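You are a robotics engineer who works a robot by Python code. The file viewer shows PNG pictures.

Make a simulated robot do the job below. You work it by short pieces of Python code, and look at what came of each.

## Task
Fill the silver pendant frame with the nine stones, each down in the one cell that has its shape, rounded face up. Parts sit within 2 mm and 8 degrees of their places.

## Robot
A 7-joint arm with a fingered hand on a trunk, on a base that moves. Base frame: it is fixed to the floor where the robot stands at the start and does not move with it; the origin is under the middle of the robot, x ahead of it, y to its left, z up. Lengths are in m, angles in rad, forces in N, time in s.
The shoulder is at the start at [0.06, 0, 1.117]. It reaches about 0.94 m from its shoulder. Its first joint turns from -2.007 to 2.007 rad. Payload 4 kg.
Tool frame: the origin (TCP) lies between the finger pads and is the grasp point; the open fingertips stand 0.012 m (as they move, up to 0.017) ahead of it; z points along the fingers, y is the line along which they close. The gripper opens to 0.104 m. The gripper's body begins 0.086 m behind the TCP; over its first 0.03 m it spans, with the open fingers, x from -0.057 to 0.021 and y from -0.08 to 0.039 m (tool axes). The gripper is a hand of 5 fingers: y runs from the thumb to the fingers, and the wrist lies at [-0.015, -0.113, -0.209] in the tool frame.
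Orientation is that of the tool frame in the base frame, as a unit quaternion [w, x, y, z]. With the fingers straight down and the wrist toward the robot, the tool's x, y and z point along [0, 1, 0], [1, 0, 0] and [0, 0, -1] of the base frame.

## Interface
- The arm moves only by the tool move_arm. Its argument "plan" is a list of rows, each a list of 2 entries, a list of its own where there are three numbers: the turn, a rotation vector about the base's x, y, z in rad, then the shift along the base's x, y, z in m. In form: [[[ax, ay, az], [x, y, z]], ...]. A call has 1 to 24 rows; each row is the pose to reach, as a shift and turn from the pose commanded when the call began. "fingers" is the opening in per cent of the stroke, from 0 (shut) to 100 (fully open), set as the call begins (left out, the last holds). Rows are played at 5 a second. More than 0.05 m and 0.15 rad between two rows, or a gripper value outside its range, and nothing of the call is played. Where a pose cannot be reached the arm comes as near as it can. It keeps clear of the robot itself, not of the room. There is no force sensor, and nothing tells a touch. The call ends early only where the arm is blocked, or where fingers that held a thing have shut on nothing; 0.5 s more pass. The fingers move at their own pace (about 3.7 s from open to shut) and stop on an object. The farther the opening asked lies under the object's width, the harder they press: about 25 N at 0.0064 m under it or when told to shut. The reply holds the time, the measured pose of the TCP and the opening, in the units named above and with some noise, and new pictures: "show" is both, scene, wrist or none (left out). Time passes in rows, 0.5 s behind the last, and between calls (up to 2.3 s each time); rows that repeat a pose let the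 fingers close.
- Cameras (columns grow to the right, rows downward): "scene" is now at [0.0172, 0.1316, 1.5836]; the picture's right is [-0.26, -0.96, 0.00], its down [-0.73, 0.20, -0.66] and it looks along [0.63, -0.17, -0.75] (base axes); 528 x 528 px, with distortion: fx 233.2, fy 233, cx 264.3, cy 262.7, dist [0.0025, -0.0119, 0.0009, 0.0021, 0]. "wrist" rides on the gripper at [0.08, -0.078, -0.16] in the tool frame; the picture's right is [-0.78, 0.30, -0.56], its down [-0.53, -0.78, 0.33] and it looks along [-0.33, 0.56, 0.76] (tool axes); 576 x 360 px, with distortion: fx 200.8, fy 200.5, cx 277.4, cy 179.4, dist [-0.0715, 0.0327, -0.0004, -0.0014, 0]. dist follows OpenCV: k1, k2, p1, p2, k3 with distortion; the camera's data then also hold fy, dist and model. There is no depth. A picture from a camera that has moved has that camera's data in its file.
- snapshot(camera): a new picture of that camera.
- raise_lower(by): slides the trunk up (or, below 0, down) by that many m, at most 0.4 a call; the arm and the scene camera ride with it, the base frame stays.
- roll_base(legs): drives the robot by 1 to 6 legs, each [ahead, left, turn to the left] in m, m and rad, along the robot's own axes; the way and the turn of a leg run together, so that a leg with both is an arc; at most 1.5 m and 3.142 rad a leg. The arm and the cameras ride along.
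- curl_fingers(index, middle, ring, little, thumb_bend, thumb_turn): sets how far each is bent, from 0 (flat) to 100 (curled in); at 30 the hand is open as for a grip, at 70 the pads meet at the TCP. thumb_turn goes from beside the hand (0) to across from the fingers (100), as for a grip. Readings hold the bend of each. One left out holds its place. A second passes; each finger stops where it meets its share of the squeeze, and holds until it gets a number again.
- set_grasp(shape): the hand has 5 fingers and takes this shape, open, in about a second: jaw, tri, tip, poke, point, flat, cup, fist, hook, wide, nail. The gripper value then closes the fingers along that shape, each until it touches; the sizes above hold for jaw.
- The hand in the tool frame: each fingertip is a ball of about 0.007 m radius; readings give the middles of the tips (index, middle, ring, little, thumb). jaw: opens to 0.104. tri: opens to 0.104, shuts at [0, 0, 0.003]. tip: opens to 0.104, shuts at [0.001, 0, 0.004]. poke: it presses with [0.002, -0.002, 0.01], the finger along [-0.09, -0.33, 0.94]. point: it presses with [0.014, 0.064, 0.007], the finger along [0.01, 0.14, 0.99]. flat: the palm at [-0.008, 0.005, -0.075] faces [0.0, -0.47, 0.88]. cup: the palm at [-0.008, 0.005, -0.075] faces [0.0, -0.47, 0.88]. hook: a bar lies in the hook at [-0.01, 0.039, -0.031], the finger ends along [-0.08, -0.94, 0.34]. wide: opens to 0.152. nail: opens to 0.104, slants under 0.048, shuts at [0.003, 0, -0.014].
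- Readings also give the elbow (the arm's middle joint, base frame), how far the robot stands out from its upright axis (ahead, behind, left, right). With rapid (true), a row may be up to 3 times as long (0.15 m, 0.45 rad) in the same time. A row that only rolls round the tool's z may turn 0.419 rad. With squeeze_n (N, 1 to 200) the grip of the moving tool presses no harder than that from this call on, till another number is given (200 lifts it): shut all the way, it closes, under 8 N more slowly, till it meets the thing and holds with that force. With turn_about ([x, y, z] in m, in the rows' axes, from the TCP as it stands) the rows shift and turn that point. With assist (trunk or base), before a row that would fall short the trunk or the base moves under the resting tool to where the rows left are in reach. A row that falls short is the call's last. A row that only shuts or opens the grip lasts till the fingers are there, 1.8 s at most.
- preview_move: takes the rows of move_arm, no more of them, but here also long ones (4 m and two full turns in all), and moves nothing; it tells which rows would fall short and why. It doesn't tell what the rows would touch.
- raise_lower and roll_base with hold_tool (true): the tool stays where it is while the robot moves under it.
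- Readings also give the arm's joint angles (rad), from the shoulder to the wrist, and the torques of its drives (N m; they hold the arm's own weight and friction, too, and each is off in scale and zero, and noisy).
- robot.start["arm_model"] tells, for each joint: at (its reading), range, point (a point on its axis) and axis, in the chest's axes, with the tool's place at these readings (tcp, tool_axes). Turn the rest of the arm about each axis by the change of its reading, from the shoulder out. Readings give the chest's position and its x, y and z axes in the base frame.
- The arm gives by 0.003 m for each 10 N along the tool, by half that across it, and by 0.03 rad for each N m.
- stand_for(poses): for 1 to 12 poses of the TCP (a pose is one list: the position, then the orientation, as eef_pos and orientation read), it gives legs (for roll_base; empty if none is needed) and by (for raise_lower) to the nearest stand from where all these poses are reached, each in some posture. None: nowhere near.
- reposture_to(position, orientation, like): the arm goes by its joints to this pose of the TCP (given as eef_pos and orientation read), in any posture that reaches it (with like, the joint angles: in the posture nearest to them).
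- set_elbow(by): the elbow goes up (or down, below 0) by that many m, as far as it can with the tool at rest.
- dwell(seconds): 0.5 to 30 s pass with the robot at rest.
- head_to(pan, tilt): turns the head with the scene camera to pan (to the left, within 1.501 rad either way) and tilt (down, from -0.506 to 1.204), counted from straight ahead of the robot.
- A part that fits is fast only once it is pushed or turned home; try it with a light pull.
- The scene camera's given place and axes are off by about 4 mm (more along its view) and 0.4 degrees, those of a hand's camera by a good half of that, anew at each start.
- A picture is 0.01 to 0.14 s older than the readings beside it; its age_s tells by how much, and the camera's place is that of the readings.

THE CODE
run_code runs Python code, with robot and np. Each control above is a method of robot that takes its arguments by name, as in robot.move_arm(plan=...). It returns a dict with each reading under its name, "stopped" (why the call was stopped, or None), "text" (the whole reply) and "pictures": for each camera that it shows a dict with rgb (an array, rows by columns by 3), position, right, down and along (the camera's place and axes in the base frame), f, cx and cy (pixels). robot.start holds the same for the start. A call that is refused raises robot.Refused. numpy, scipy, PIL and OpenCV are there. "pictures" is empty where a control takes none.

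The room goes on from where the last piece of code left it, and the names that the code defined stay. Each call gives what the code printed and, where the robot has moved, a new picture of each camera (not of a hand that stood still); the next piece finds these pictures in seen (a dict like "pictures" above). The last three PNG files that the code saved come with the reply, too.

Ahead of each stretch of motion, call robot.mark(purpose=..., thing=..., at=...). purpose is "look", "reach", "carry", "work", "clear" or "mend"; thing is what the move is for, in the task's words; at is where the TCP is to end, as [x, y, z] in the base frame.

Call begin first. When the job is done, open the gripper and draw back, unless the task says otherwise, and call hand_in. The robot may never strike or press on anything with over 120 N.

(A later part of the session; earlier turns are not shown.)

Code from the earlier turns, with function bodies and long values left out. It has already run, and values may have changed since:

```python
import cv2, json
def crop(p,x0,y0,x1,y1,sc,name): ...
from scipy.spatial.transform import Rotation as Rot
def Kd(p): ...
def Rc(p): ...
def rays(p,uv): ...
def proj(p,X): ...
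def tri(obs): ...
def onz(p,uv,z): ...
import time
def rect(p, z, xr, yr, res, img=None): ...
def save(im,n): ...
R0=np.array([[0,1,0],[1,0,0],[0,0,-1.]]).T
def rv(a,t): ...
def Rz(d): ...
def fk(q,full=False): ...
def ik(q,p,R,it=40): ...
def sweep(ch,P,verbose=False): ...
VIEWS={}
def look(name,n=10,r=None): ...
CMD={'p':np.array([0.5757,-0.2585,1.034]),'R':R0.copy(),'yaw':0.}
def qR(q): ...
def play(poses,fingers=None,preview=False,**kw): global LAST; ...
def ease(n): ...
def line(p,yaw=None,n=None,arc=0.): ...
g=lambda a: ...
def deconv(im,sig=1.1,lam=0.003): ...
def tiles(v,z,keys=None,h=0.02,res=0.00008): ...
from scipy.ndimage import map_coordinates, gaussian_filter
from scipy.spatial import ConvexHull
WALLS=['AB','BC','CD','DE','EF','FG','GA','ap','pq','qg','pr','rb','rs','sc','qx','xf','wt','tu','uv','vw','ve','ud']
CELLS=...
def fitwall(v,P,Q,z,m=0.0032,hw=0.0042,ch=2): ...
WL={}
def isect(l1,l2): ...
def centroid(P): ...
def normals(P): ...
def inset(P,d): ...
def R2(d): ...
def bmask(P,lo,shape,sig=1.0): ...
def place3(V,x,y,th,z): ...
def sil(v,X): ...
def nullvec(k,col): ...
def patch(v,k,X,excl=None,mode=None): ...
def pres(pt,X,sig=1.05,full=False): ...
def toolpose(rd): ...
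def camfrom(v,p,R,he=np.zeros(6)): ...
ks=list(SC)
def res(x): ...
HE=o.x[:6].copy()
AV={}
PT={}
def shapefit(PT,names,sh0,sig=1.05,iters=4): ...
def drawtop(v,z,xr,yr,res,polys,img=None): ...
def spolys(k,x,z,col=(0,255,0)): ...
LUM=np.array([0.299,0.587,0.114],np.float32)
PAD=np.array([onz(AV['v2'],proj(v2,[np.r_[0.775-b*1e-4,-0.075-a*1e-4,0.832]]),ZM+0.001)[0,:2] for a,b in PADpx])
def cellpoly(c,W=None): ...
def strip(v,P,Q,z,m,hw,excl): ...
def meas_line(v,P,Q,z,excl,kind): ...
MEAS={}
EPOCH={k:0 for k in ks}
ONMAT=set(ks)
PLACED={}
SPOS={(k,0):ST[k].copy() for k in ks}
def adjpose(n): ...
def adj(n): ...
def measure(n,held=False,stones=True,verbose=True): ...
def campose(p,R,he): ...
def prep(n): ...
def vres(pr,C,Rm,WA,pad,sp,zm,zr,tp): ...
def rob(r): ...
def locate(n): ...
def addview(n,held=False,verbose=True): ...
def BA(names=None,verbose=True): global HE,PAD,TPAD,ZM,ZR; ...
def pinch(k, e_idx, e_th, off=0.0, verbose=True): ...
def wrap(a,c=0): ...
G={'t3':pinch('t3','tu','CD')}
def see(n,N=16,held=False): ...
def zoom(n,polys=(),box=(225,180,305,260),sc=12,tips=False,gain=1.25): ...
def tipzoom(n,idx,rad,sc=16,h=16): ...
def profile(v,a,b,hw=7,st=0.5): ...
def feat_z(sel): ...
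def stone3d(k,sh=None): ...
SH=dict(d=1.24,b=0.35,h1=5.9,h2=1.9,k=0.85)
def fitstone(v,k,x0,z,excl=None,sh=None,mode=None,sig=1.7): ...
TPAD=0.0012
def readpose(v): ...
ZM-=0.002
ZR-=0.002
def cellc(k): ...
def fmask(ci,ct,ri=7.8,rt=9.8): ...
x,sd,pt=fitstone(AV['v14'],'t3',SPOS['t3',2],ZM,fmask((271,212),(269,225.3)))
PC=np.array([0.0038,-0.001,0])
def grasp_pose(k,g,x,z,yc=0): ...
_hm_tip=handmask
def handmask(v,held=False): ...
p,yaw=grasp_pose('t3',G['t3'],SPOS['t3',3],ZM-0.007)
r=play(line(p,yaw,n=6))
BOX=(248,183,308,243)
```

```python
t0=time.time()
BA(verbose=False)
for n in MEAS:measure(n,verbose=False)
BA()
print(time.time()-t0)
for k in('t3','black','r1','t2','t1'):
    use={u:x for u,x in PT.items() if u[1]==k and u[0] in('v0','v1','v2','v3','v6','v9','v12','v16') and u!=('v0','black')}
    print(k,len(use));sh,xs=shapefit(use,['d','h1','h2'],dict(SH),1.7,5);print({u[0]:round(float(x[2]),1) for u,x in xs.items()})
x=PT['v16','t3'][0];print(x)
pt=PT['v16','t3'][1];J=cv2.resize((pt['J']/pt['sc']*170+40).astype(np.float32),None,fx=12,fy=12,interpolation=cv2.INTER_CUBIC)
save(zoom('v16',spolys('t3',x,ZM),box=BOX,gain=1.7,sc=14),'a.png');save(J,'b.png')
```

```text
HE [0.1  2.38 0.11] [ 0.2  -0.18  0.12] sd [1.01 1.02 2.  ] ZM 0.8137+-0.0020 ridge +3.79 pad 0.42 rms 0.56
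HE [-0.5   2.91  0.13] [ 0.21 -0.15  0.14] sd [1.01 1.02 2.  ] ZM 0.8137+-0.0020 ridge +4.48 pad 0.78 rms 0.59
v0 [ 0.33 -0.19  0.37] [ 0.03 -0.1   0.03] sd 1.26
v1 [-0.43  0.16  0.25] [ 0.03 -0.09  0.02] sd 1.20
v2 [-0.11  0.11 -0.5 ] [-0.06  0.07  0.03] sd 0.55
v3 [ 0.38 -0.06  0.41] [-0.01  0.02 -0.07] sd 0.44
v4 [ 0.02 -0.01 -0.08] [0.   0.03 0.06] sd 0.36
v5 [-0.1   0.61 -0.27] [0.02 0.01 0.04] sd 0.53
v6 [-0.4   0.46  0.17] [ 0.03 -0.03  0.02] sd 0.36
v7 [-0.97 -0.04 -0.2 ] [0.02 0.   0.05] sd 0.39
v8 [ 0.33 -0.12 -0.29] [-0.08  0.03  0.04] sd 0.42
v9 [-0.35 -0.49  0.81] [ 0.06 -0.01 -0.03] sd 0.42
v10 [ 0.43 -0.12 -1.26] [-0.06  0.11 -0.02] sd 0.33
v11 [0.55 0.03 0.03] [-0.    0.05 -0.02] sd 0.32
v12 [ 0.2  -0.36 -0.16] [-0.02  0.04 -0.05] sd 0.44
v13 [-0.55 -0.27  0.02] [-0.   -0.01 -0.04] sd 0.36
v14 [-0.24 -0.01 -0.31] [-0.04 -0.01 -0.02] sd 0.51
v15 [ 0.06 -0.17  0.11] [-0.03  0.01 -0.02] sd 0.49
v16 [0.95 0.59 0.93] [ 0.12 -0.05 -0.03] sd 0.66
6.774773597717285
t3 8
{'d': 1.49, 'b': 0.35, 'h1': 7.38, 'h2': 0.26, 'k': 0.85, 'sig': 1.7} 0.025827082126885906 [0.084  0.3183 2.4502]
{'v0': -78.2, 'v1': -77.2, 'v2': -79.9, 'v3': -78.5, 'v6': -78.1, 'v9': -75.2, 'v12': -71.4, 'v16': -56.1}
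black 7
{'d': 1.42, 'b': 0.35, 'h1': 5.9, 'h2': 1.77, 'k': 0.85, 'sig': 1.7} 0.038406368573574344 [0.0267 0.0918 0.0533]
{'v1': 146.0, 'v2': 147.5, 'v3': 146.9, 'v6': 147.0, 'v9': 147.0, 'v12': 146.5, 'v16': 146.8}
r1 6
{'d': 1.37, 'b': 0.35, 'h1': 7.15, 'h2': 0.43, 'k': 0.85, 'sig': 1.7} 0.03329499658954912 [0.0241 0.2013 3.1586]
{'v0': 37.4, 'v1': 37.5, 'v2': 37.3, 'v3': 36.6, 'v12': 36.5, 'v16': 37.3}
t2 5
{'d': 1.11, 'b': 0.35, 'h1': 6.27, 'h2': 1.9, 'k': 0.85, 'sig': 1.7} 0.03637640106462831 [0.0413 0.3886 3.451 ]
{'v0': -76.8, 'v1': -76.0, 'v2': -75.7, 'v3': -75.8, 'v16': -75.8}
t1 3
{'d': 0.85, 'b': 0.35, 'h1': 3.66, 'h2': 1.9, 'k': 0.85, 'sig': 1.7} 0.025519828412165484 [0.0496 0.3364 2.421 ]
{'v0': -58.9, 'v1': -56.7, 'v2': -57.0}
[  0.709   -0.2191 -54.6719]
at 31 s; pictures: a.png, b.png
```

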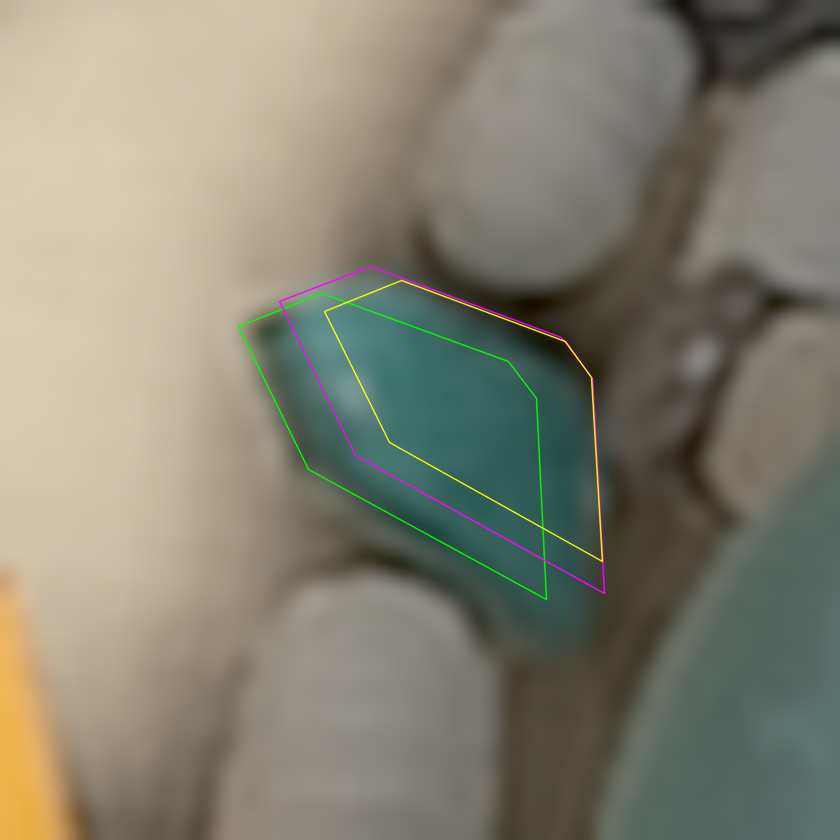

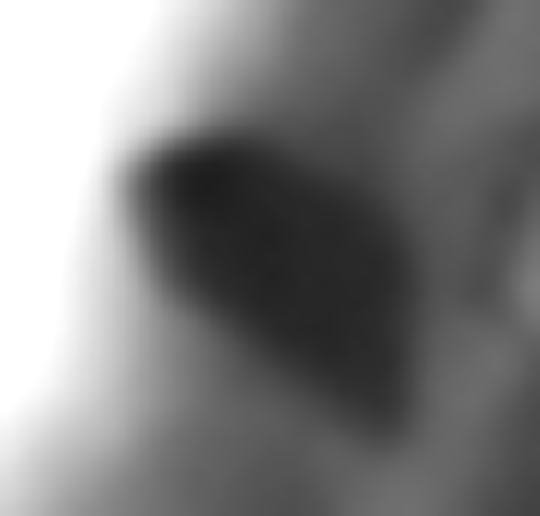

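```python
def hull2(uv):return uv[ConvexHull(uv).vertices]
def patch2(v,X,excl=None):
    S=sil(v,X);lo=np.floor(S.min(0)-10).astype(int);hi=np.ceil(S.max(0)+10).astype(int);shape=(int(hi[1]-lo[1]),int(hi[0]-lo[0]))
    U,V=np.meshgrid(np.arange(lo[0],hi[0]),np.arange(lo[1],hi[1]));ok=(U>1)&(U<574)&(V>1)&(V<358);ix=(np.clip(V,0,359),np.clip(U,0,575))
    I=v['rgb'][ix].astype(float);L=I@LUM;Ls=v['D'][ix]@LUM
    if excl is not None: ok&=~excl[ix]
    # distance and arc length along the outline
    E=np.roll(S,-1,0)-S;El=np.linalg.norm(E,axis=1);cum=np.r_[0,np.cumsum(El)];Pp=np.dstack([U,V])[:,:,None,:]-S
    t=np.clip((Pp*E).sum(3)/El**2,0,1);ds=np.linalg.norm(Pp-t[...,None]*E,axis=3);j=ds.argmin(2);dist=ds.min(2)
    n=normals(S);dd=np.where(((Pp*n).sum(3)).max(2)>0,dist,-dist);sa=(cum[j]+np.take_along_axis(t,j[...,None],2)[...,0]*El[j])/cum[-1]
    mL=ok&(dd>-4.5)&(dd<3.2);mC=ok&(dd>-4.5)&(dd<5);K=int(np.clip(cum[-1]/7,6,18))
    Hh=lambda s_,K:np.clip(1-np.abs((s_[:,None]*K-np.arange(K)+K/2)%K-K/2),0,1)
    a=sa[mC]*2*np.pi;Lb=gaussian_filter(L,2.5)
    return dict(v=v,lo=lo,shape=shape,L=L,Ls=Ls,C=np.dstack([I[...,0]-L,I[...,2]-L]),mL=mL,mC=mC,HL=Hh(sa[mL],K),HC=np.c_[np.ones_like(a),np.cos(a),np.sin(a),np.cos(2*a),np.sin(2*a)],dL=dd[mL],K=K,wL=1/(1.0+0.022*Lb[mL]),wC=1/(1.5+0.025*Lb[mC]))
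def pres2(pt,X):
    uv=proj(pt['v'],X);n=len(X)//3;top=np.r_[uv[n:2*n]*0.75+uv[2*n:]*0.25,uv[2*n:]]
    M0=bmask(hull2(uv),pt['lo'],pt['shape'],0.55);T0_=bmask(hull2(top),pt['lo'],pt['shape'],0.8)
    M=gaussian_filter(M0,0.8)[pt['mL']];T=gaussian_filter(T0_,0.8)[pt['mL']];H=pt['HL'];d=pt['dL'];K=pt['K'];w=pt['wL']
    A=np.c_[H*(1-M)[:,None],H*(M-T)[:,None],H*T[:,None],H*((1-M)*np.clip(d,0,9))[:,None],H*(T*np.clip(d+1,-9,0))[:,None]]*w[:,None];y=pt['L'][pt['mL']]*w
    if 'reg' not in pt:
        Dk=np.eye(K)-np.roll(np.eye(K),1,1);from scipy.linalg import block_diag
        pt['reg']=block_diag(Dk*0.04,Dk*0.06,Dk*0.04,np.eye(K)*0.25,np.eye(K)*0.25)
    Rg=pt['reg'];co=np.linalg.solve(A.T@A+Rg.T@Rg+1e-8*np.eye(5*K),A.T@y);rL=A@co-y
    m=pt['mC'];fs=gaussian_filter(pt['Ls']*T0_,1.6)[m];fd=gaussian_filter(pt['Ls']*(M0-T0_),1.6)[m];fb=gaussian_filter(pt['Ls']*(1-M0),1.6)[m];H=pt['HC'];w=pt['wC']
    A2=np.c_[H[:,:3]*(fs+fd)[:,None],fd,H*fb[:,None]]*w[:,None];Y=pt['C'][m]*w[:,None];Rc_=np.diag([0,20,20,10,0,20,20,30,30.])
    c2=np.linalg.solve(A2.T@A2+Rc_.T@Rc_+1e-8*np.eye(9),A2.T@Y)
    return np.r_[rL,Rg@co,(A2@c2-Y).ravel(),(Rc_@c2).ravel()]
def fitgen(v,fX,x0,scale,excl=None,prior=None,iters=3):
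    x=np.array(x0,float);scale=np.array(scale,float)
    for it in range(iters):
        pt=patch2(v,fX(x),excl)
        f=lambda x:np.r_[rob(pres2(pt,fX(x)))*0.5,[] if prior is None else prior(x)]
        for k in range(4):
            r0=f(x);J=np.array([(f(x+e*0.05)-r0)/0.05 for e in np.diag(scale)]).T;H=J.T@J;d=-np.linalg.solve(H+1e-3*np.eye(len(x)),J.T@r0)
            d*=min(1.3,1/abs(d).max());x=x+d*scale
            if abs(d).max()<0.03:break
        if k==0:break
    return x,r0.std()*2,np.sqrt(np.diag(np.linalg.inv(H+1e-3*np.eye(len(x)))))*scale
def fitstone2(v,k,x0,z,excl=None):
    V=stone3d(k);return fitgen(v,lambda x:place3(V,*x,z),x0,[1e-3,1e-3,5],excl)
def tipuv(v):
    c=camfrom(v,np.zeros(3),np.eye(3),HE);return proj(c,np.array(v['read']['fingertips'])[[0,4]])
def fmask2(v,ci=None,ct=None,ri=7.5,rt=10.5):
    uv=tipuv(v);ci=uv[0] if ci is None else np.array(ci);ct=uv[1] if ct is None else np.array(ct)
    m=np.zeros((360*4,576*4),np.uint8);q=lambda a:tuple(int(round((t+.5)*4-.5)) for t in a);nail=v['read']['shape']=='nail'
    cv2.fillPoly(m,[np.array([(330,140),(576,140),(576,360),(350,360),(345,262),(300,290),(289,280),(289,243),(297,222),(301,210),(298,190),(290,172),(302,152)] if nail else [(330,140),(576,140),(576,360),(350,360),(345,258),(298,276),(280,262),(282,235),(296,210),(290,172)])*4],1)
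    cv2.line(m,q(ci),q((300,168) if nail else (310,168)),1,int(ri*8));cv2.line(m,q(ct),q(ct+([-5,28] if nail else [25,12])),1,int(rt*8))
    if nail:cv2.line(m,q(ct+[-7,24]),q((295,268)),1,104)
    return m[2::4,2::4]>0
SH=dict(d=1.3,b=0.35,h1=6.0,h2=1.8,k=0.85)
t0=time.time()
for k in('or','t3','black','r1','white','t2'):
  for n in('v1','v2','v3','v4','v6','v9','v12','v14','v15','v16'):
    e=dict(VIEWS[n]['ctx']['mat']).get(k)
    if e is None or (k,e) not in MEAS[n]['s']:continue
    x,sd,se=fitstone2(AV[n],k,SPOS[k,e],ZM,fmask2(AV[n]));print(k,n,e,((x[:2]-SPOS[k,e][:2])*1e3).round(2),round(x[2],1),'sd %.2f'%sd,(se*[1e3,1e3,1]).round(2))
print(time.time()-t0)
x,sd,se=fitstone2(AV['v16'],'t3',SPOS['t3',3],ZM,fmask2(AV['v16']))
save(zoom('v16',spolys('t3',x,ZM),box=BOX,gain=1.7,sc=14,tips=True),'a.png')
```

```text
or v1 0 [-0.62 -0.32] -35.6 sd 0.44 [0.31 0.29 2.7 ]
or v2 0 [ 0.22 -0.43] -29.6 sd 0.78 [0.09 0.11 0.73]
or v4 0 [ 0.45 -0.44] -31.8 sd 0.90 [0.05 0.06 0.39]
or v6 0 [ 0.49 -0.33] -32.6 sd 0.92 [0.05 0.05 0.36]
or v9 0 [ 0.49 -0.35] -32.1 sd 0.88 [0.05 0.05 0.36]
or v12 0 [ 0.38 -0.37] -32.0 sd 0.87 [0.05 0.05 0.37]
or v14 0 [ 0.24 -0.37] -31.5 sd 0.87 [0.06 0.07 0.44]
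or v15 0 [ 0.25 -0.42] -31.3 sd 0.84 [0.05 0.06 0.42]
or v16 0 [ 0.11 -0.24] -30.7 sd 0.84 [0.05 0.05 0.34]
t3 v1 0 [-1.28 -0.43] -77.7 sd 0.42 [0.23 0.3  1.48]
t3 v2 0 [-0.7  -0.09] -80.2 sd 0.41 [0.14 0.16 0.81]
t3 v3 0 [-0.47  0.33] -78.5 sd 0.60 [0.1  0.11 0.64]
t3 v4 0 [-0.53  0.33] -79.0 sd 0.64 [0.1  0.1  0.65]
t3 v6 0 [-0.32  0.42] -77.5 sd 0.73 [0.09 0.1  0.6 ]
t3 v9 1 [-0.48  0.43] -75.2 sd 0.67 [0.1  0.1  0.66]
t3 v12 2 [-0.41  0.17] -71.1 sd 0.72 [0.1  0.11 0.66]
t3 v15 3 [-0.99  0.22] -62.7 sd 0.77 [0.1  0.13 0.71]
t3 v16 3 [-1.27 -0.09] -63.4 sd 0.77 [0.09 0.1  0.57]
black v1 0 [-0.23  0.44] 146.5 sd 0.46 [0.15 0.14 0.77]
black v2 0 [-0.13  0.17] 147.5 sd 0.48 [0.07 0.07 0.4 ]
black v3 0 [-0.15 -0.08] 146.9 sd 0.42 [0.04 0.04 0.25]
black v4 0 [-0.29 -0.14] 147.1 sd 0.41 [0.03 0.04 0.25]
black v6 0 [-0.26 -0.25] 147.0 sd 0.39 [0.03 0.03 0.23]
black v9 0 [-0.3  -0.15] 147.1 sd 0.41 [0.03 0.04 0.24]
black v12 0 [-0.26 -0.15] 146.8 sd 0.41 [0.03 0.04 0.25]
black v14 0 [-0.24 -0.18] 147.2 sd 0.41 [0.04 0.04 0.3 ]
black v15 0 [-0.35 -0.12] 146.9 sd 0.40 [0.04 0.05 0.29]
black v16 0 [-0.4  -0.32] 146.9 sd 0.37 [0.04 0.04 0.29]
r1 v1 0 [-0.28 -0.01] 38.0 sd 0.88 [0.14 0.15 1.05]
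r1 v2 0 [-0.01 -0.06] 36.7 sd 1.28 [0.04 0.05 0.36]
r1 v3 0 [ 0.1 -0. ] 36.5 sd 1.20 [0.02 0.02 0.14]
r1 v4 0 [0.02 0.03] 36.7 sd 1.10 [0.01 0.02 0.12]
r1 v12 0 [0.07 0.05] 36.5 sd 1.07 [0.01 0.02 0.11]
r1 v14 0 [0.07 0.04] 36.5 sd 1.17 [0.02 0.02 0.15]
r1 v15 0 [ 0.   -0.04] 36.5 sd 1.16 [0.02 0.02 0.14]
r1 v16 0 [-0.04  0.02] 37.0 sd 0.88 [0.01 0.02 0.11]
white v1 0 [1.2 1.6] 173.8 sd 0.48 [0.29 0.26 1.62]
white v2 0 [0.97 1.17] 171.0 sd 0.45 [0.12 0.11 0.68]
white v3 0 [0.37 0.23] 171.2 sd 0.61 [0.05 0.04 0.29]
white v4 0 [-0.04 -0.13] 171.8 sd 0.66 [0.04 0.04 0.25]
white v9 0 [0.7  0.53] 170.6 sd 0.76 [0.04 0.04 0.26]
white v12 0 [0.63 0.49] 170.7 sd 0.75 [0.04 0.04 0.27]
white v14 0 [ 0.02 -0.05] 172.1 sd 0.60 [0.07 0.06 0.39]
white v15 0 [-0.21 -0.08] 171.7 sd 0.59 [0.06 0.05 0.37]
white v16 0 [0.1  0.31] 171.6 sd 0.64 [0.06 0.06 0.43]
t2 v1 0 [-0.61  0.03] -74.9 sd 0.59 [0.15 0.17 1.27]
t2 v2 0 [0.1  0.22] -76.2 sd 0.64 [0.06 0.06 0.44]
t2 v3 0 [0.3  0.21] -76.2 sd 0.64 [0.03 0.03 0.22]
t2 v14 0 [0.23 0.34] -76.0 sd 0.71 [0.03 0.03 0.21]
t2 v15 0 [0.2  0.28] -75.9 sd 0.67 [0.03 0.03 0.19]
t2 v16 0 [0.07 0.38] -75.8 sd 0.71 [0.02 0.02 0.14]
2.6987991333007812
at 31 s; pictures: a.png
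```

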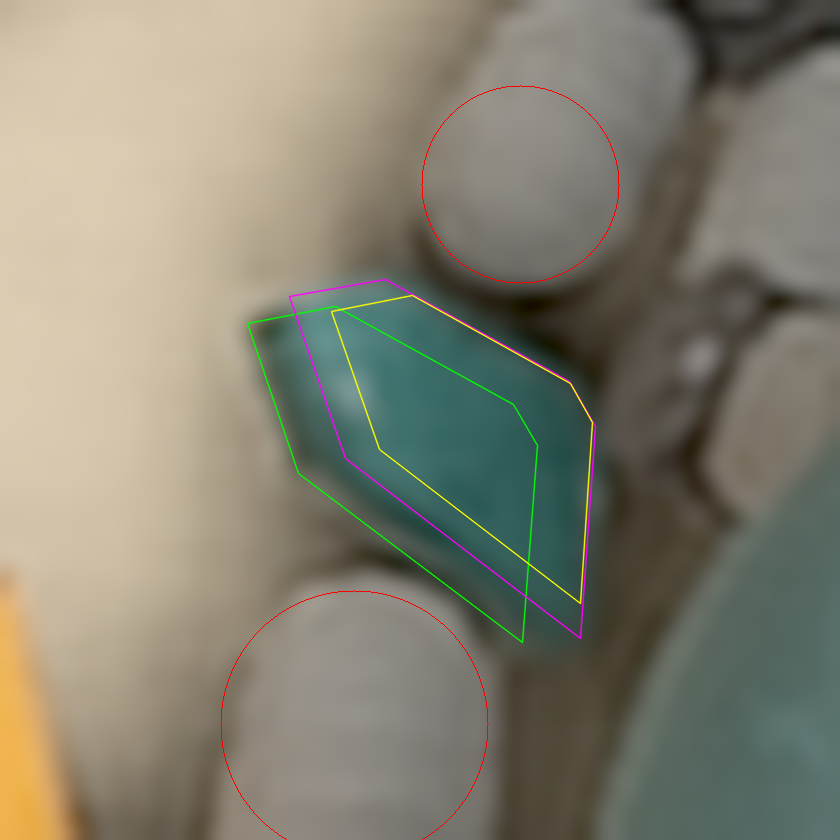

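```python
def measure(n,held=False,stones=True,verbose=True):
    v=adj(n);V0=VIEWS[n]
    if 'ctx' not in V0:V0['ctx']=dict(held=held,mat=[(k,EPOCH[k]) for k in ks if k in ONMAT],placed=dict(PLACED))
    ctx=V0['ctx'];hm=handmask(v,ctx['held']);ex=hm.astype(np.uint8)
    for k,X in ctx['placed'].items(): cv2.fillPoly(ex,[sil(v,X).round().astype(np.int32)],1)
    ex=cv2.dilate(ex,np.ones((3,3),np.uint8))>0
    M={'w':{},'p':[],'s':{}}
    for w in WALLS:
        if w=='pq' or n=='v0':continue
        u=meas_line(v,*WL[w],ZR,ex,'ridge')
        if u is not None:M['w'][w]=u
    for i in range(4):
        P,Q=PAD[i],PAD[(i+1)%4]
        for j in range(4):
            u=meas_line(v,P+(Q-P)*(0.05+0.225*j),P+(Q-P)*(0.275+0.225*j),ZM+TPAD/2,ex,'step')
            if u is not None:M['p'].append((i,u))
    if stones:
      fm=hm if ctx['held'] else fmask2(v)
      for k,e in ctx['mat']:
        X=place3(stone3d(k),*SPOS[k,e],ZM)
        if ((X-v['position'])@v['along']).min()<0.04:continue
        S=sil(v,X)
        if (S<2).any() or (S>[574,358]).any():continue
        if fm[S[:,1].astype(int),S[:,0].astype(int)].mean()>0.3:continue
        try:x,sd,se=fitstone2(v,k,SPOS[k,e],ZM,fm)
        except Exception as ee:continue
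        if np.linalg.norm(x[:2]-SPOS[k,e][:2])>0.004 and n!='v0':print('  !!',n,k,'off by',(x-SPOS[k,e])*[1e3,1e3,1]);PT[n,k]=(x,None);continue
        M['s'][k,e]=(proj(v,[np.r_[x[:2],ZM+0.003]])[0],x[2],0.14 if k=='white' else 0.07 if k=='blue' else 0.045);PT[n,k]=(x,None)
    MEAS[n]=M
    if verbose:print(n,len(M['w']),len(M['p']),{k[0]:round(float(a[1]),1) for k,a in M['s'].items()})
def shapefit2(us,names,sh0,iters=4):
    sh=dict(sh0);xs={u:PT[u][0].copy() for u in us};fm={u[0]:fmask2(AV[u[0]]) for u in us}
    for it in range(iters):
        H=np.zeros((len(names),)*2);gv=np.zeros(len(names));st={};tot=0;N=0
        for u in us:
            x=xs[u];pt=patch2(AV[u[0]],place3(stone3d(u[1],sh),*x,ZM),fm[u[0]]);f=lambda x,sh:rob(pres2(pt,place3(stone3d(u[1],sh),*x,ZM)));r0=f(x,sh)
            Jx=np.array([(f(x+e,sh)-r0) for e in np.diag([5e-5,5e-5,0.25])]).T
            Js=np.array([(f(x,{**sh,m:sh[m]+0.03})-r0)/0.03 for m in names]).T
            Pi=np.linalg.pinv(Jx);Jr=Js-Jx@(Pi@Js);H+=Jr.T@Jr;gv+=Jr.T@r0;st[u]=(Pi,Js,r0);tot+=r0@r0;N+=len(r0)
        ds=-np.linalg.solve(H+1*np.eye(len(names)),gv)*1.3
        for m,d in zip(names,ds):sh[m]+=d
        for u,(Pi,Js,r0) in st.items():xs[u]+=-Pi@(r0+Js@ds)*[5e-5,5e-5,0.25]
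    print({m:round(float(x),2) for m,x in sh.items()},'%.3f'%np.sqrt(tot/N),np.sqrt(np.diag(np.linalg.inv(H+1e-3*np.eye(len(names)))))*3)
    return sh,xs
def updtheta():
    for ke in SPOS:
        a=[(MEAS[n]['s'][ke][1],1 if n not in('v0','v1') else 0.05) for n in MEAS if ke in MEAS[n]['s']]
        if a:SPOS[ke][2]=np.average([t for t,w in a],weights=[w for t,w in a])
for n in MEAS:measure(n,verbose=False)
BA(verbose=False);updtheta()
us=[(n,k) for n in('v2','v3','v6','v12','v15','v16') for k,e in MEAS[n]['s'] if k not in('blue',)]
for k in('t3','black','r1','t2','or','white'):
    print(k,end=' ');shapefit2([u for u in us if u[1]==k],['d','b','h1','h2'],SH,5)
sh,xs=shapefit2([u for u in us if u[1]!='white'],['d','b','h1','h2'],SH,6)
```

```text
HE [-0.84  2.7   0.16] [ 0.09 -0.24 -0.02] sd [1.02 1.03 2.  ] ZM 0.8145+-0.0020 ridge +3.98 pad 0.35 rms 0.57
t3 {'d': 1.24, 'b': 0.94, 'h1': 6.2, 'h2': 2.44, 'k': 0.85} 0.690 [0.0786 0.2527 0.4655 0.2946]
black {'d': 1.51, 'b': -0.06, 'h1': 5.92, 'h2': 1.64, 'k': 0.85} 0.377 [0.0307 0.0566 0.0843 0.0748]
r1 {'d': 1.62, 'b': 0.81, 'h1': 7.51, 'h2': 3.23, 'k': 0.85} 1.211 [0.0267 0.0558 0.4633 0.2133]
t2 {'d': 1.55, 'b': -0.08, 'h1': 2.93, 'h2': 0.72, 'k': 0.85} 0.649 [0.0324 0.0278 0.2884 0.6782]
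or {'d': 1.39, 'b': -0.13, 'h1': 5.79, 'h2': -2.08, 'k': 0.85} 0.802 [0.0652 0.1541 0.3725 0.8983]
white {'d': 0.45, 'b': 0.33, 'h1': -1.26, 'h2': 2.91, 'k': 0.85} 0.331 [0.0647 0.3078 0.5856 0.2058]
{'d': 1.43, 'b': 0.4, 'h1': 5.71, 'h2': 2.13, 'k': 0.85} 0.825 [0.0106 0.0202 0.0759 0.0631]
at 31 s; pictures: none, as the robot has not moved
```

```python
SH=dict(d=1.45,b=0.15,h1=5.9,h2=1.8,k=0.85)
for n in MEAS:measure(n,verbose=False)
BA(verbose=False);updtheta()
PC=np.array([0.0025,-0.0004,0])
G['t3']=pinch('t3','tu','CD')
pt_,Rt_=adjpose('v16')
p,yaw=grasp_pose('t3',G['t3'],SPOS['t3',3],pt_[2]-0.0012);print(SPOS['t3',3],p,yaw,pt_,(pt_[2]-ZM)*1e3)
pc=CMD['p']+(p-pt_)
r=play([(pc,Rz(yaw)@R0)]*2);CMD['yaw']=yaw
print(r['joint torques'])
r=play([(pc,Rz(yaw)@R0)],fingers=0,squeeze_n=4)
print(r['fingertips'],r['bend'],r['joint torques'])
see('v17',30,held=True)
save(np.hstack([zoom('v17',box=BOX,gain=1.5),zoom('v17',spolys('t3',SPOS['t3',3],ZM),box=BOX,tips=True,gain=1.5)]),'a.png')
```

```text
HE [-1.03  2.71  0.16] [ 0.11 -0.22  0.01] sd [1.02 1.03 2.  ] ZM 0.8144+-0.0020 ridge +4.08 pad 0.54 rms 0.57
t3 width 13.4 overlap -6.1..7.2 t 0.0 wedge 10 axis 71.6
[  0.7076  -0.2198 -62.9692] [ 0.7086 -0.2216  0.8059] 8.635076570427714 [ 0.7063 -0.2199  0.8071] -7.375318114735019
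t 31.2 stopped None cmd [ 0.7108 -0.2229  0.8055] err mm [-1.5  1.3  0.2] deg [0.   0.   0.29] w 0.0241 q [0.983, 1.018, 0.496, 1.717, 1.004, 0.11, -1.929] chest z 1.1172
[0.16, -18.44, 4.18, -3.83, 0.17, 0.21, 0.02]
t 32.7 stopped None cmd [ 0.7108 -0.2229  0.8055] err mm [-1.3  1.   0.6] deg [ 0.09 -0.07  0.13] w 0.0096 q [0.983, 1.016, 0.497, 1.717, 1.005, 0.108, -1.929] chest z 1.1172
[[0.0035, 0.0106, -0.0134], [-0.0089, -0.0042, -0.0533], [-0.0237, -0.008, -0.0605], [-0.0363, -0.0077, -0.0664], [0.0033, -0.0146, -0.0151]] [74.0, 97.0, 98.0, 99.0, 50.0, 100.0] [0.06, -18.54, 3.52, -2.79, 0.08, 0.33, 0.0]
v17 21 14 {'black': 147.1, 'white': 169.9, 'r1': 37.0, 't2': -75.8, 'or': -31.5}
v17 dp mm [-0.46  0.23 -0.38] deg [0.05 0.02 0.  ] sd 0.63
  true-cmd mm [-1.72  1.71  0.09] deg [ 0.07 -0.03  0.1 ] tcp above mat -8.83
at 33 s; pictures: scene, wrist, a.png
```

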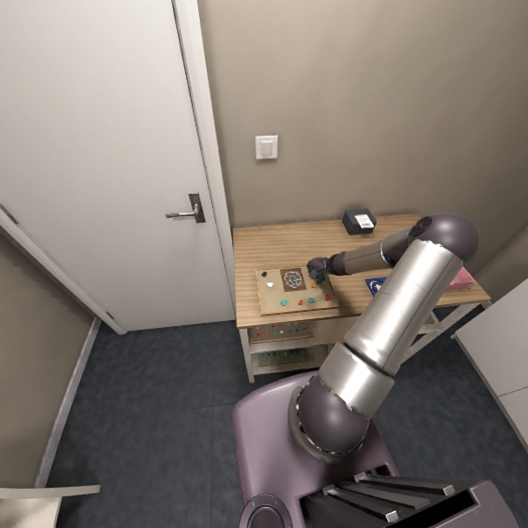

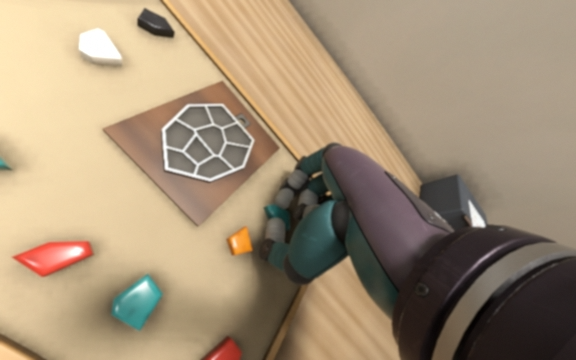

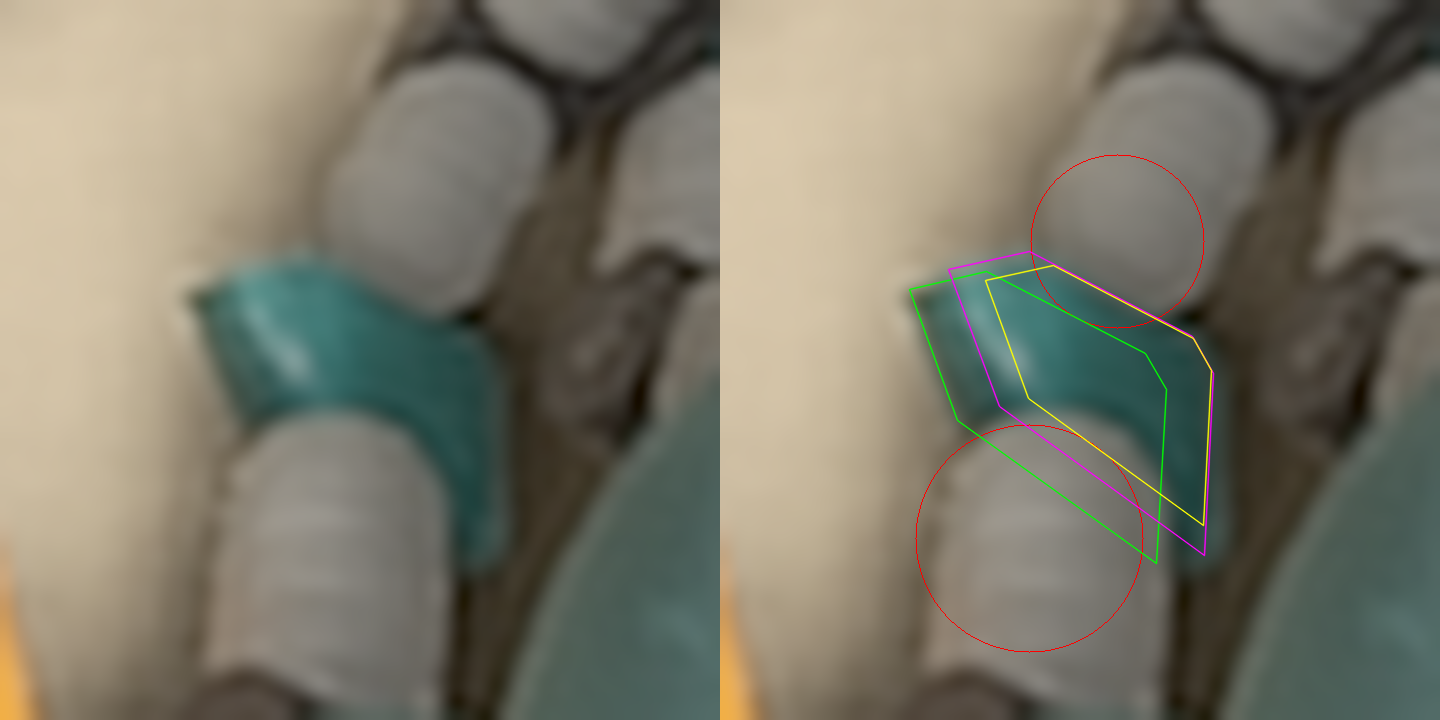

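```python
robot.mark(purpose='carry',thing='long turquoise stone',at=[*cellc('t3').round(4).tolist(),0.81])
p=CMD['p']
r=play([(p+[0,0,z],CMD['R']) for z in(0.002,0.006,0.012,0.016)])
if r['stopped']:CMD['p']=np.array(r['eef_pos']);CMD['R']=qR(r['orientation'])
print(r['fingertips'],r['bend'],r['joint torques'])
ONMAT.discard('t3')
see('v18',30,held=True)
save(np.hstack([zoom('v17',box=BOX,gain=1.5),zoom('v18',box=BOX,gain=1.5)]),'a.png')
```

```text
t 34.0 stopped None cmd [ 0.7108 -0.2229  0.8215] err mm [-1.1 -0.5 -0.4] deg [-0.16 -0.01  0.13] w 0.0092 q [0.951, 0.963, 0.454, 1.724, 1.002, 0.15, -1.881] chest z 1.1172
[[0.0035, 0.0106, -0.0134], [-0.0086, -0.0032, -0.055], [-0.0254, -0.0046, -0.0614], [-0.0356, -0.0067, -0.067], [0.0033, -0.0146, -0.0151]] [74.0, 98.0, 100.0, 100.0, 50.0, 100.0] [-0.14, -19.11, 3.16, -4.25, 0.07, 0.31, 0.06]
v18 21 14 {'black': 147.1, 'white': 171.0, 'r1': 37.1, 't2': -75.9, 'or': -31.8}
v18 dp mm [ 0.21  0.5  -0.55] deg [0.14 0.03 0.01] sd 0.62
  true-cmd mm [-1.4   0.36 -0.99] deg [0.05 0.03 0.06] tcp above mat 6.08
at 34 s; pictures: scene, wrist, a.png
```

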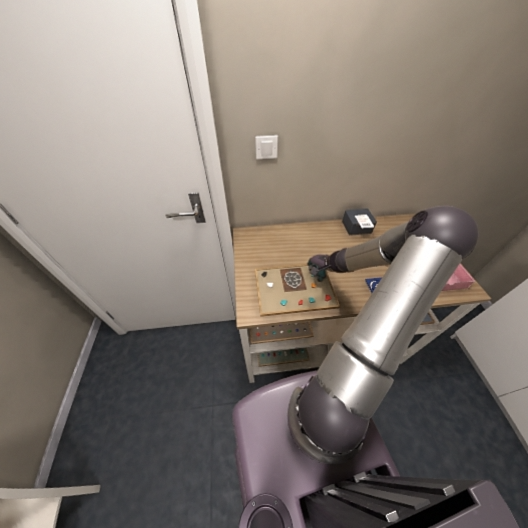

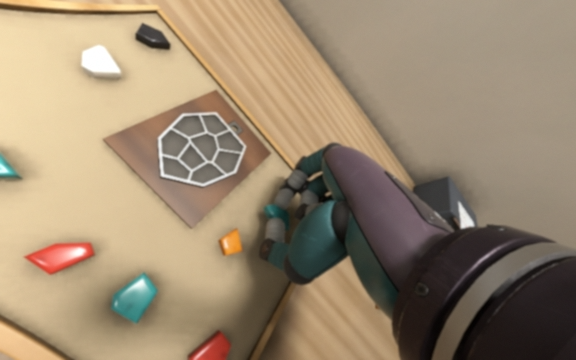

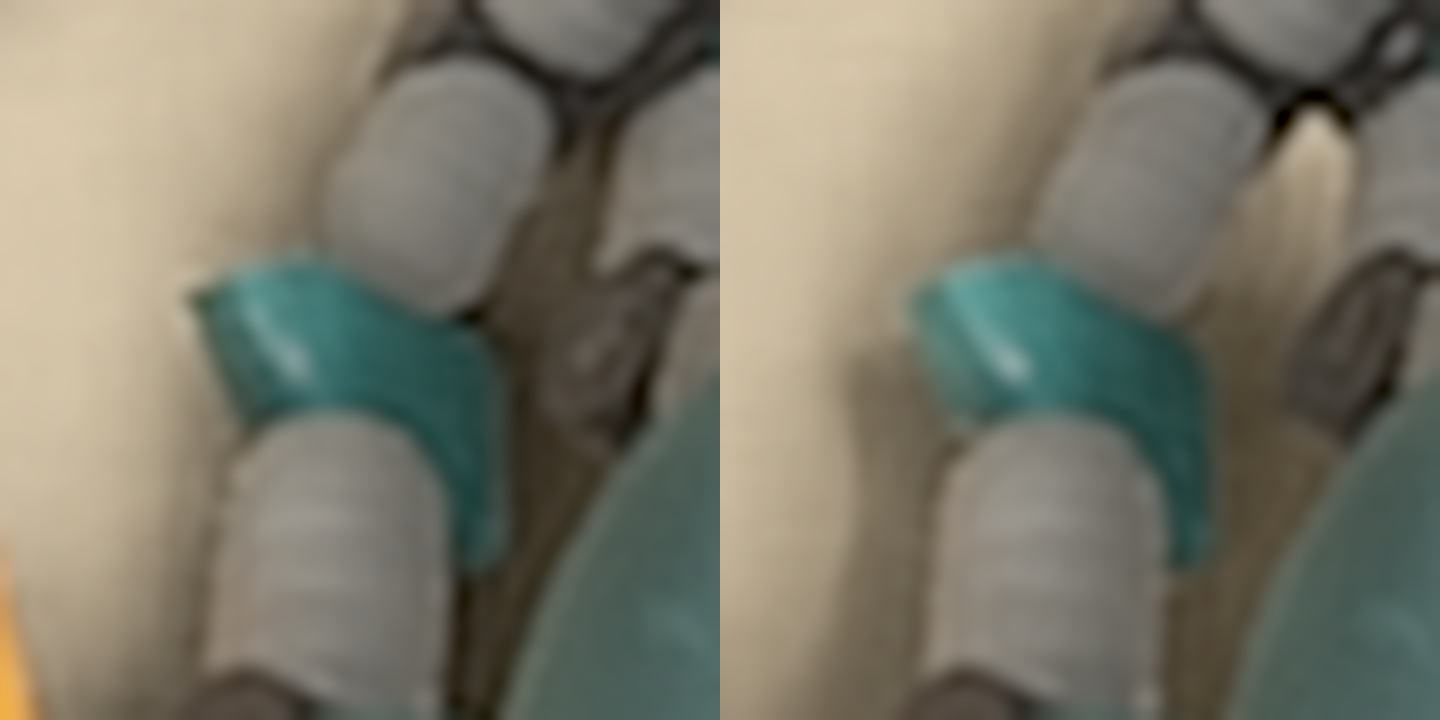

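```python
def pose6(V,x):  # x: xyz of underside centre, yaw, tilt about x, tilt about y (deg); tilts about mid height
    return (V-[0,0,0.004])@(Rot.from_rotvec(np.radians([x[4],x[5],0])).as_matrix()@Rz(x[3])).T+x[:3]+[0,0,0.004]
def to_tool(n,x):
    p,R=adjpose(n);Rs=Rot.from_rotvec(np.radians([x[4],x[5],0])).as_matrix()@Rz(x[3]);return R.T@(x[:3]+[0,0,0.004]-p),R.T@Rs
def from_tool(p,R,h):
    Rs=R@h[1];z=Rs[:,2];ax=np.cross([0,0,1.],z);s_=np.linalg.norm(ax);rvv=ax/(s_+1e-12)*np.arcsin(s_);Ry=Rot.from_rotvec(-rvv).as_matrix()@Rs
    return np.r_[p+R@h[0]-[0,0,0.004],np.degrees(np.arctan2(Ry[1,0],Ry[0,0])),np.degrees(rvv[:2])]
U6=np.array([1e3,1e3,1e3,1,1,1])
def hdesc(h):return (from_tool(np.zeros(3),R0,h)*U6).round(2)
def fitheld(n,k,h,mask,sp=(1,1,0.3,5,1.5,1.5)):
    x0=from_tool(*adjpose(n),h);V=stone3d(k)
    x,sd,se=fitgen(AV[n],lambda x:pose6(V,x),x0,[1e-3,1e-3,1e-3,5,5,5],mask,lambda x:(x-x0)*U6/np.array(sp)*3)
    h2=to_tool(n,x);print(n,'held',hdesc(h2),'sd %.2f'%sd,(se*U6).round(2));return h2,x
def polys6(k,x):
    X=pose6(stone3d(k),x);n=len(X)//3;return [(X[:n],(0,255,0)),(X[n:2*n],(255,0,255))]
def px(a,b,box=None,sc=12):box=box or BOX;return np.array([a/sc+box[0]-.5,b/sc+box[1]-.5])
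MASK=fmask2(AV['v17'],px(420,225),px(340,520),ri=6.5,rt=10.3)
x,sd,se=fitstone2(AV['v17'],'t3',SPOS['t3',3],ZM,MASK);print(x,sd,se)
H0=to_tool('v17',np.r_[x[:2],ZM,x[2],0,0]);print(hdesc(H0))
h1,x1=fitheld('v17','t3',H0,MASK);h2,x2=fitheld('v18','t3',H0,MASK)
def place_pose(k,h,z,yc):
    x=from_tool(np.zeros(3),R0,h);yaw=wrap(-x[3],yc);x=from_tool(np.zeros(3),Rz(yaw)@R0,h)
    return np.r_[cellc(k),z]-x[:3],yaw
p,yaw=place_pose('t3',h2,ZR+0.003,70);print(p,yaw)
def carry_path(p,yaw,n,zc):
    p0=CMD['p'];y0=CMD['yaw'];out=[]
    for t in np.arange(1,n+1)/n:
        a=0.5-0.5*np.cos(np.pi*t);b=np.clip((t-0.65)/0.35,0,1);b=0.5-0.5*np.cos(np.pi*b);c=0.5-0.5*np.cos(np.pi*min(1,t/0.3))
        q=p0+(p-p0)*a;q[2]=p0[2]+(zc-p0[2])*c+(p[2]-zc)*b;out.append((q,Rz(y0+(yaw-y0)*a)@R0))
    return out
path=carry_path(p,yaw,13,CMD['p'][2]+0.002)
print(play(path,preview=True)['text'])
r=play(path);CMD['yaw']=yaw
print(r['fingertips'],r['bend'],r['joint torques'])
see('v19',30,held=True)
h3,x3=fitheld('v19','t3',h2,MASK);print('stone - cell',((x3-np.r_[cellc('t3'),ZR,0,0,0])*U6).round(2))
def cellpolys(z=None):return [(np.c_[P,np.full(len(P),z or ZR)],(255,0,0)) for P in map(cellpoly,CELLS)]
save(np.hstack([zoom('v19',box=BOX,gain=1.3),zoom('v19',polys6('t3',x3)+cellpolys(),box=BOX,gain=1.3)]),'a.png')
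```

```text
[  0.7079  -0.2202 -61.2396] 0.700063496243803 [0.0001 0.0001 0.7319]
[ -0.99   1.17   8.83 -69.97  -0.07   0.04]
v17 held [ -1.01   1.16   8.85 -70.1   -0.44   0.21] sd 0.69 [0.12 0.12 0.1  0.67 0.46 0.48]
v18 held [ -1.31   1.49   8.81 -70.36  -0.19   0.33] sd 0.66 [0.12 0.12 0.1  0.69 0.47 0.49]
[ 0.7048 -0.1509  0.8127] 70.36297051193753
every row is in reach
fingertips at the last pose, as now bent (base frame): [[0.705, -0.139, 0.825], [0.712, -0.156, 0.867], [0.727, -0.163, 0.874], [0.736, -0.169, 0.879], [0.697, -0.162, 0.827]]
t 37.0 stopped None cmd [ 0.7048 -0.1509  0.8127] err mm [-1.7  0.1  0.2] deg [ 0.09 -0.13  0.05] w 0.0102 q [0.742, 1.058, 0.316, 1.442, 0.473, 0.873, -2.136] chest z 1.1169
[[0.0033, 0.0114, -0.0141], [-0.0086, -0.0032, -0.055], [-0.0254, -0.0046, -0.0614], [-0.0356, -0.0067, -0.067], [0.0016, -0.0141, -0.0154]] [74.0, 98.0, 100.0, 100.0, 50.0, 100.0] [-0.17, -20.45, 2.91, -4.09, 0.52, 0.56, -0.05]
v19 2 3 {'black': 148.9, 'white': 174.6, 't1': -56.6, 'r1': 37.5, 't2': -76.8, 'or': -32.1}
v19 dp mm [-0.41 -1.3   0.68] deg [0.08 0.08 0.04] sd 1.71
  true-cmd mm [-2.68 -1.08  0.59] deg [ 0.12 -0.09  0.08] tcp above mat -1.14
v19 held [ -1.21   1.38   8.84 -66.82  -0.63   0.16] sd 1.34 [0.12 0.12 0.1  0.65 0.48 0.47]
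stone - cell [-2.56 -1.05  3.61  3.62 -0.24 -0.62]
at 37 s; pictures: scene, wrist, a.png
```

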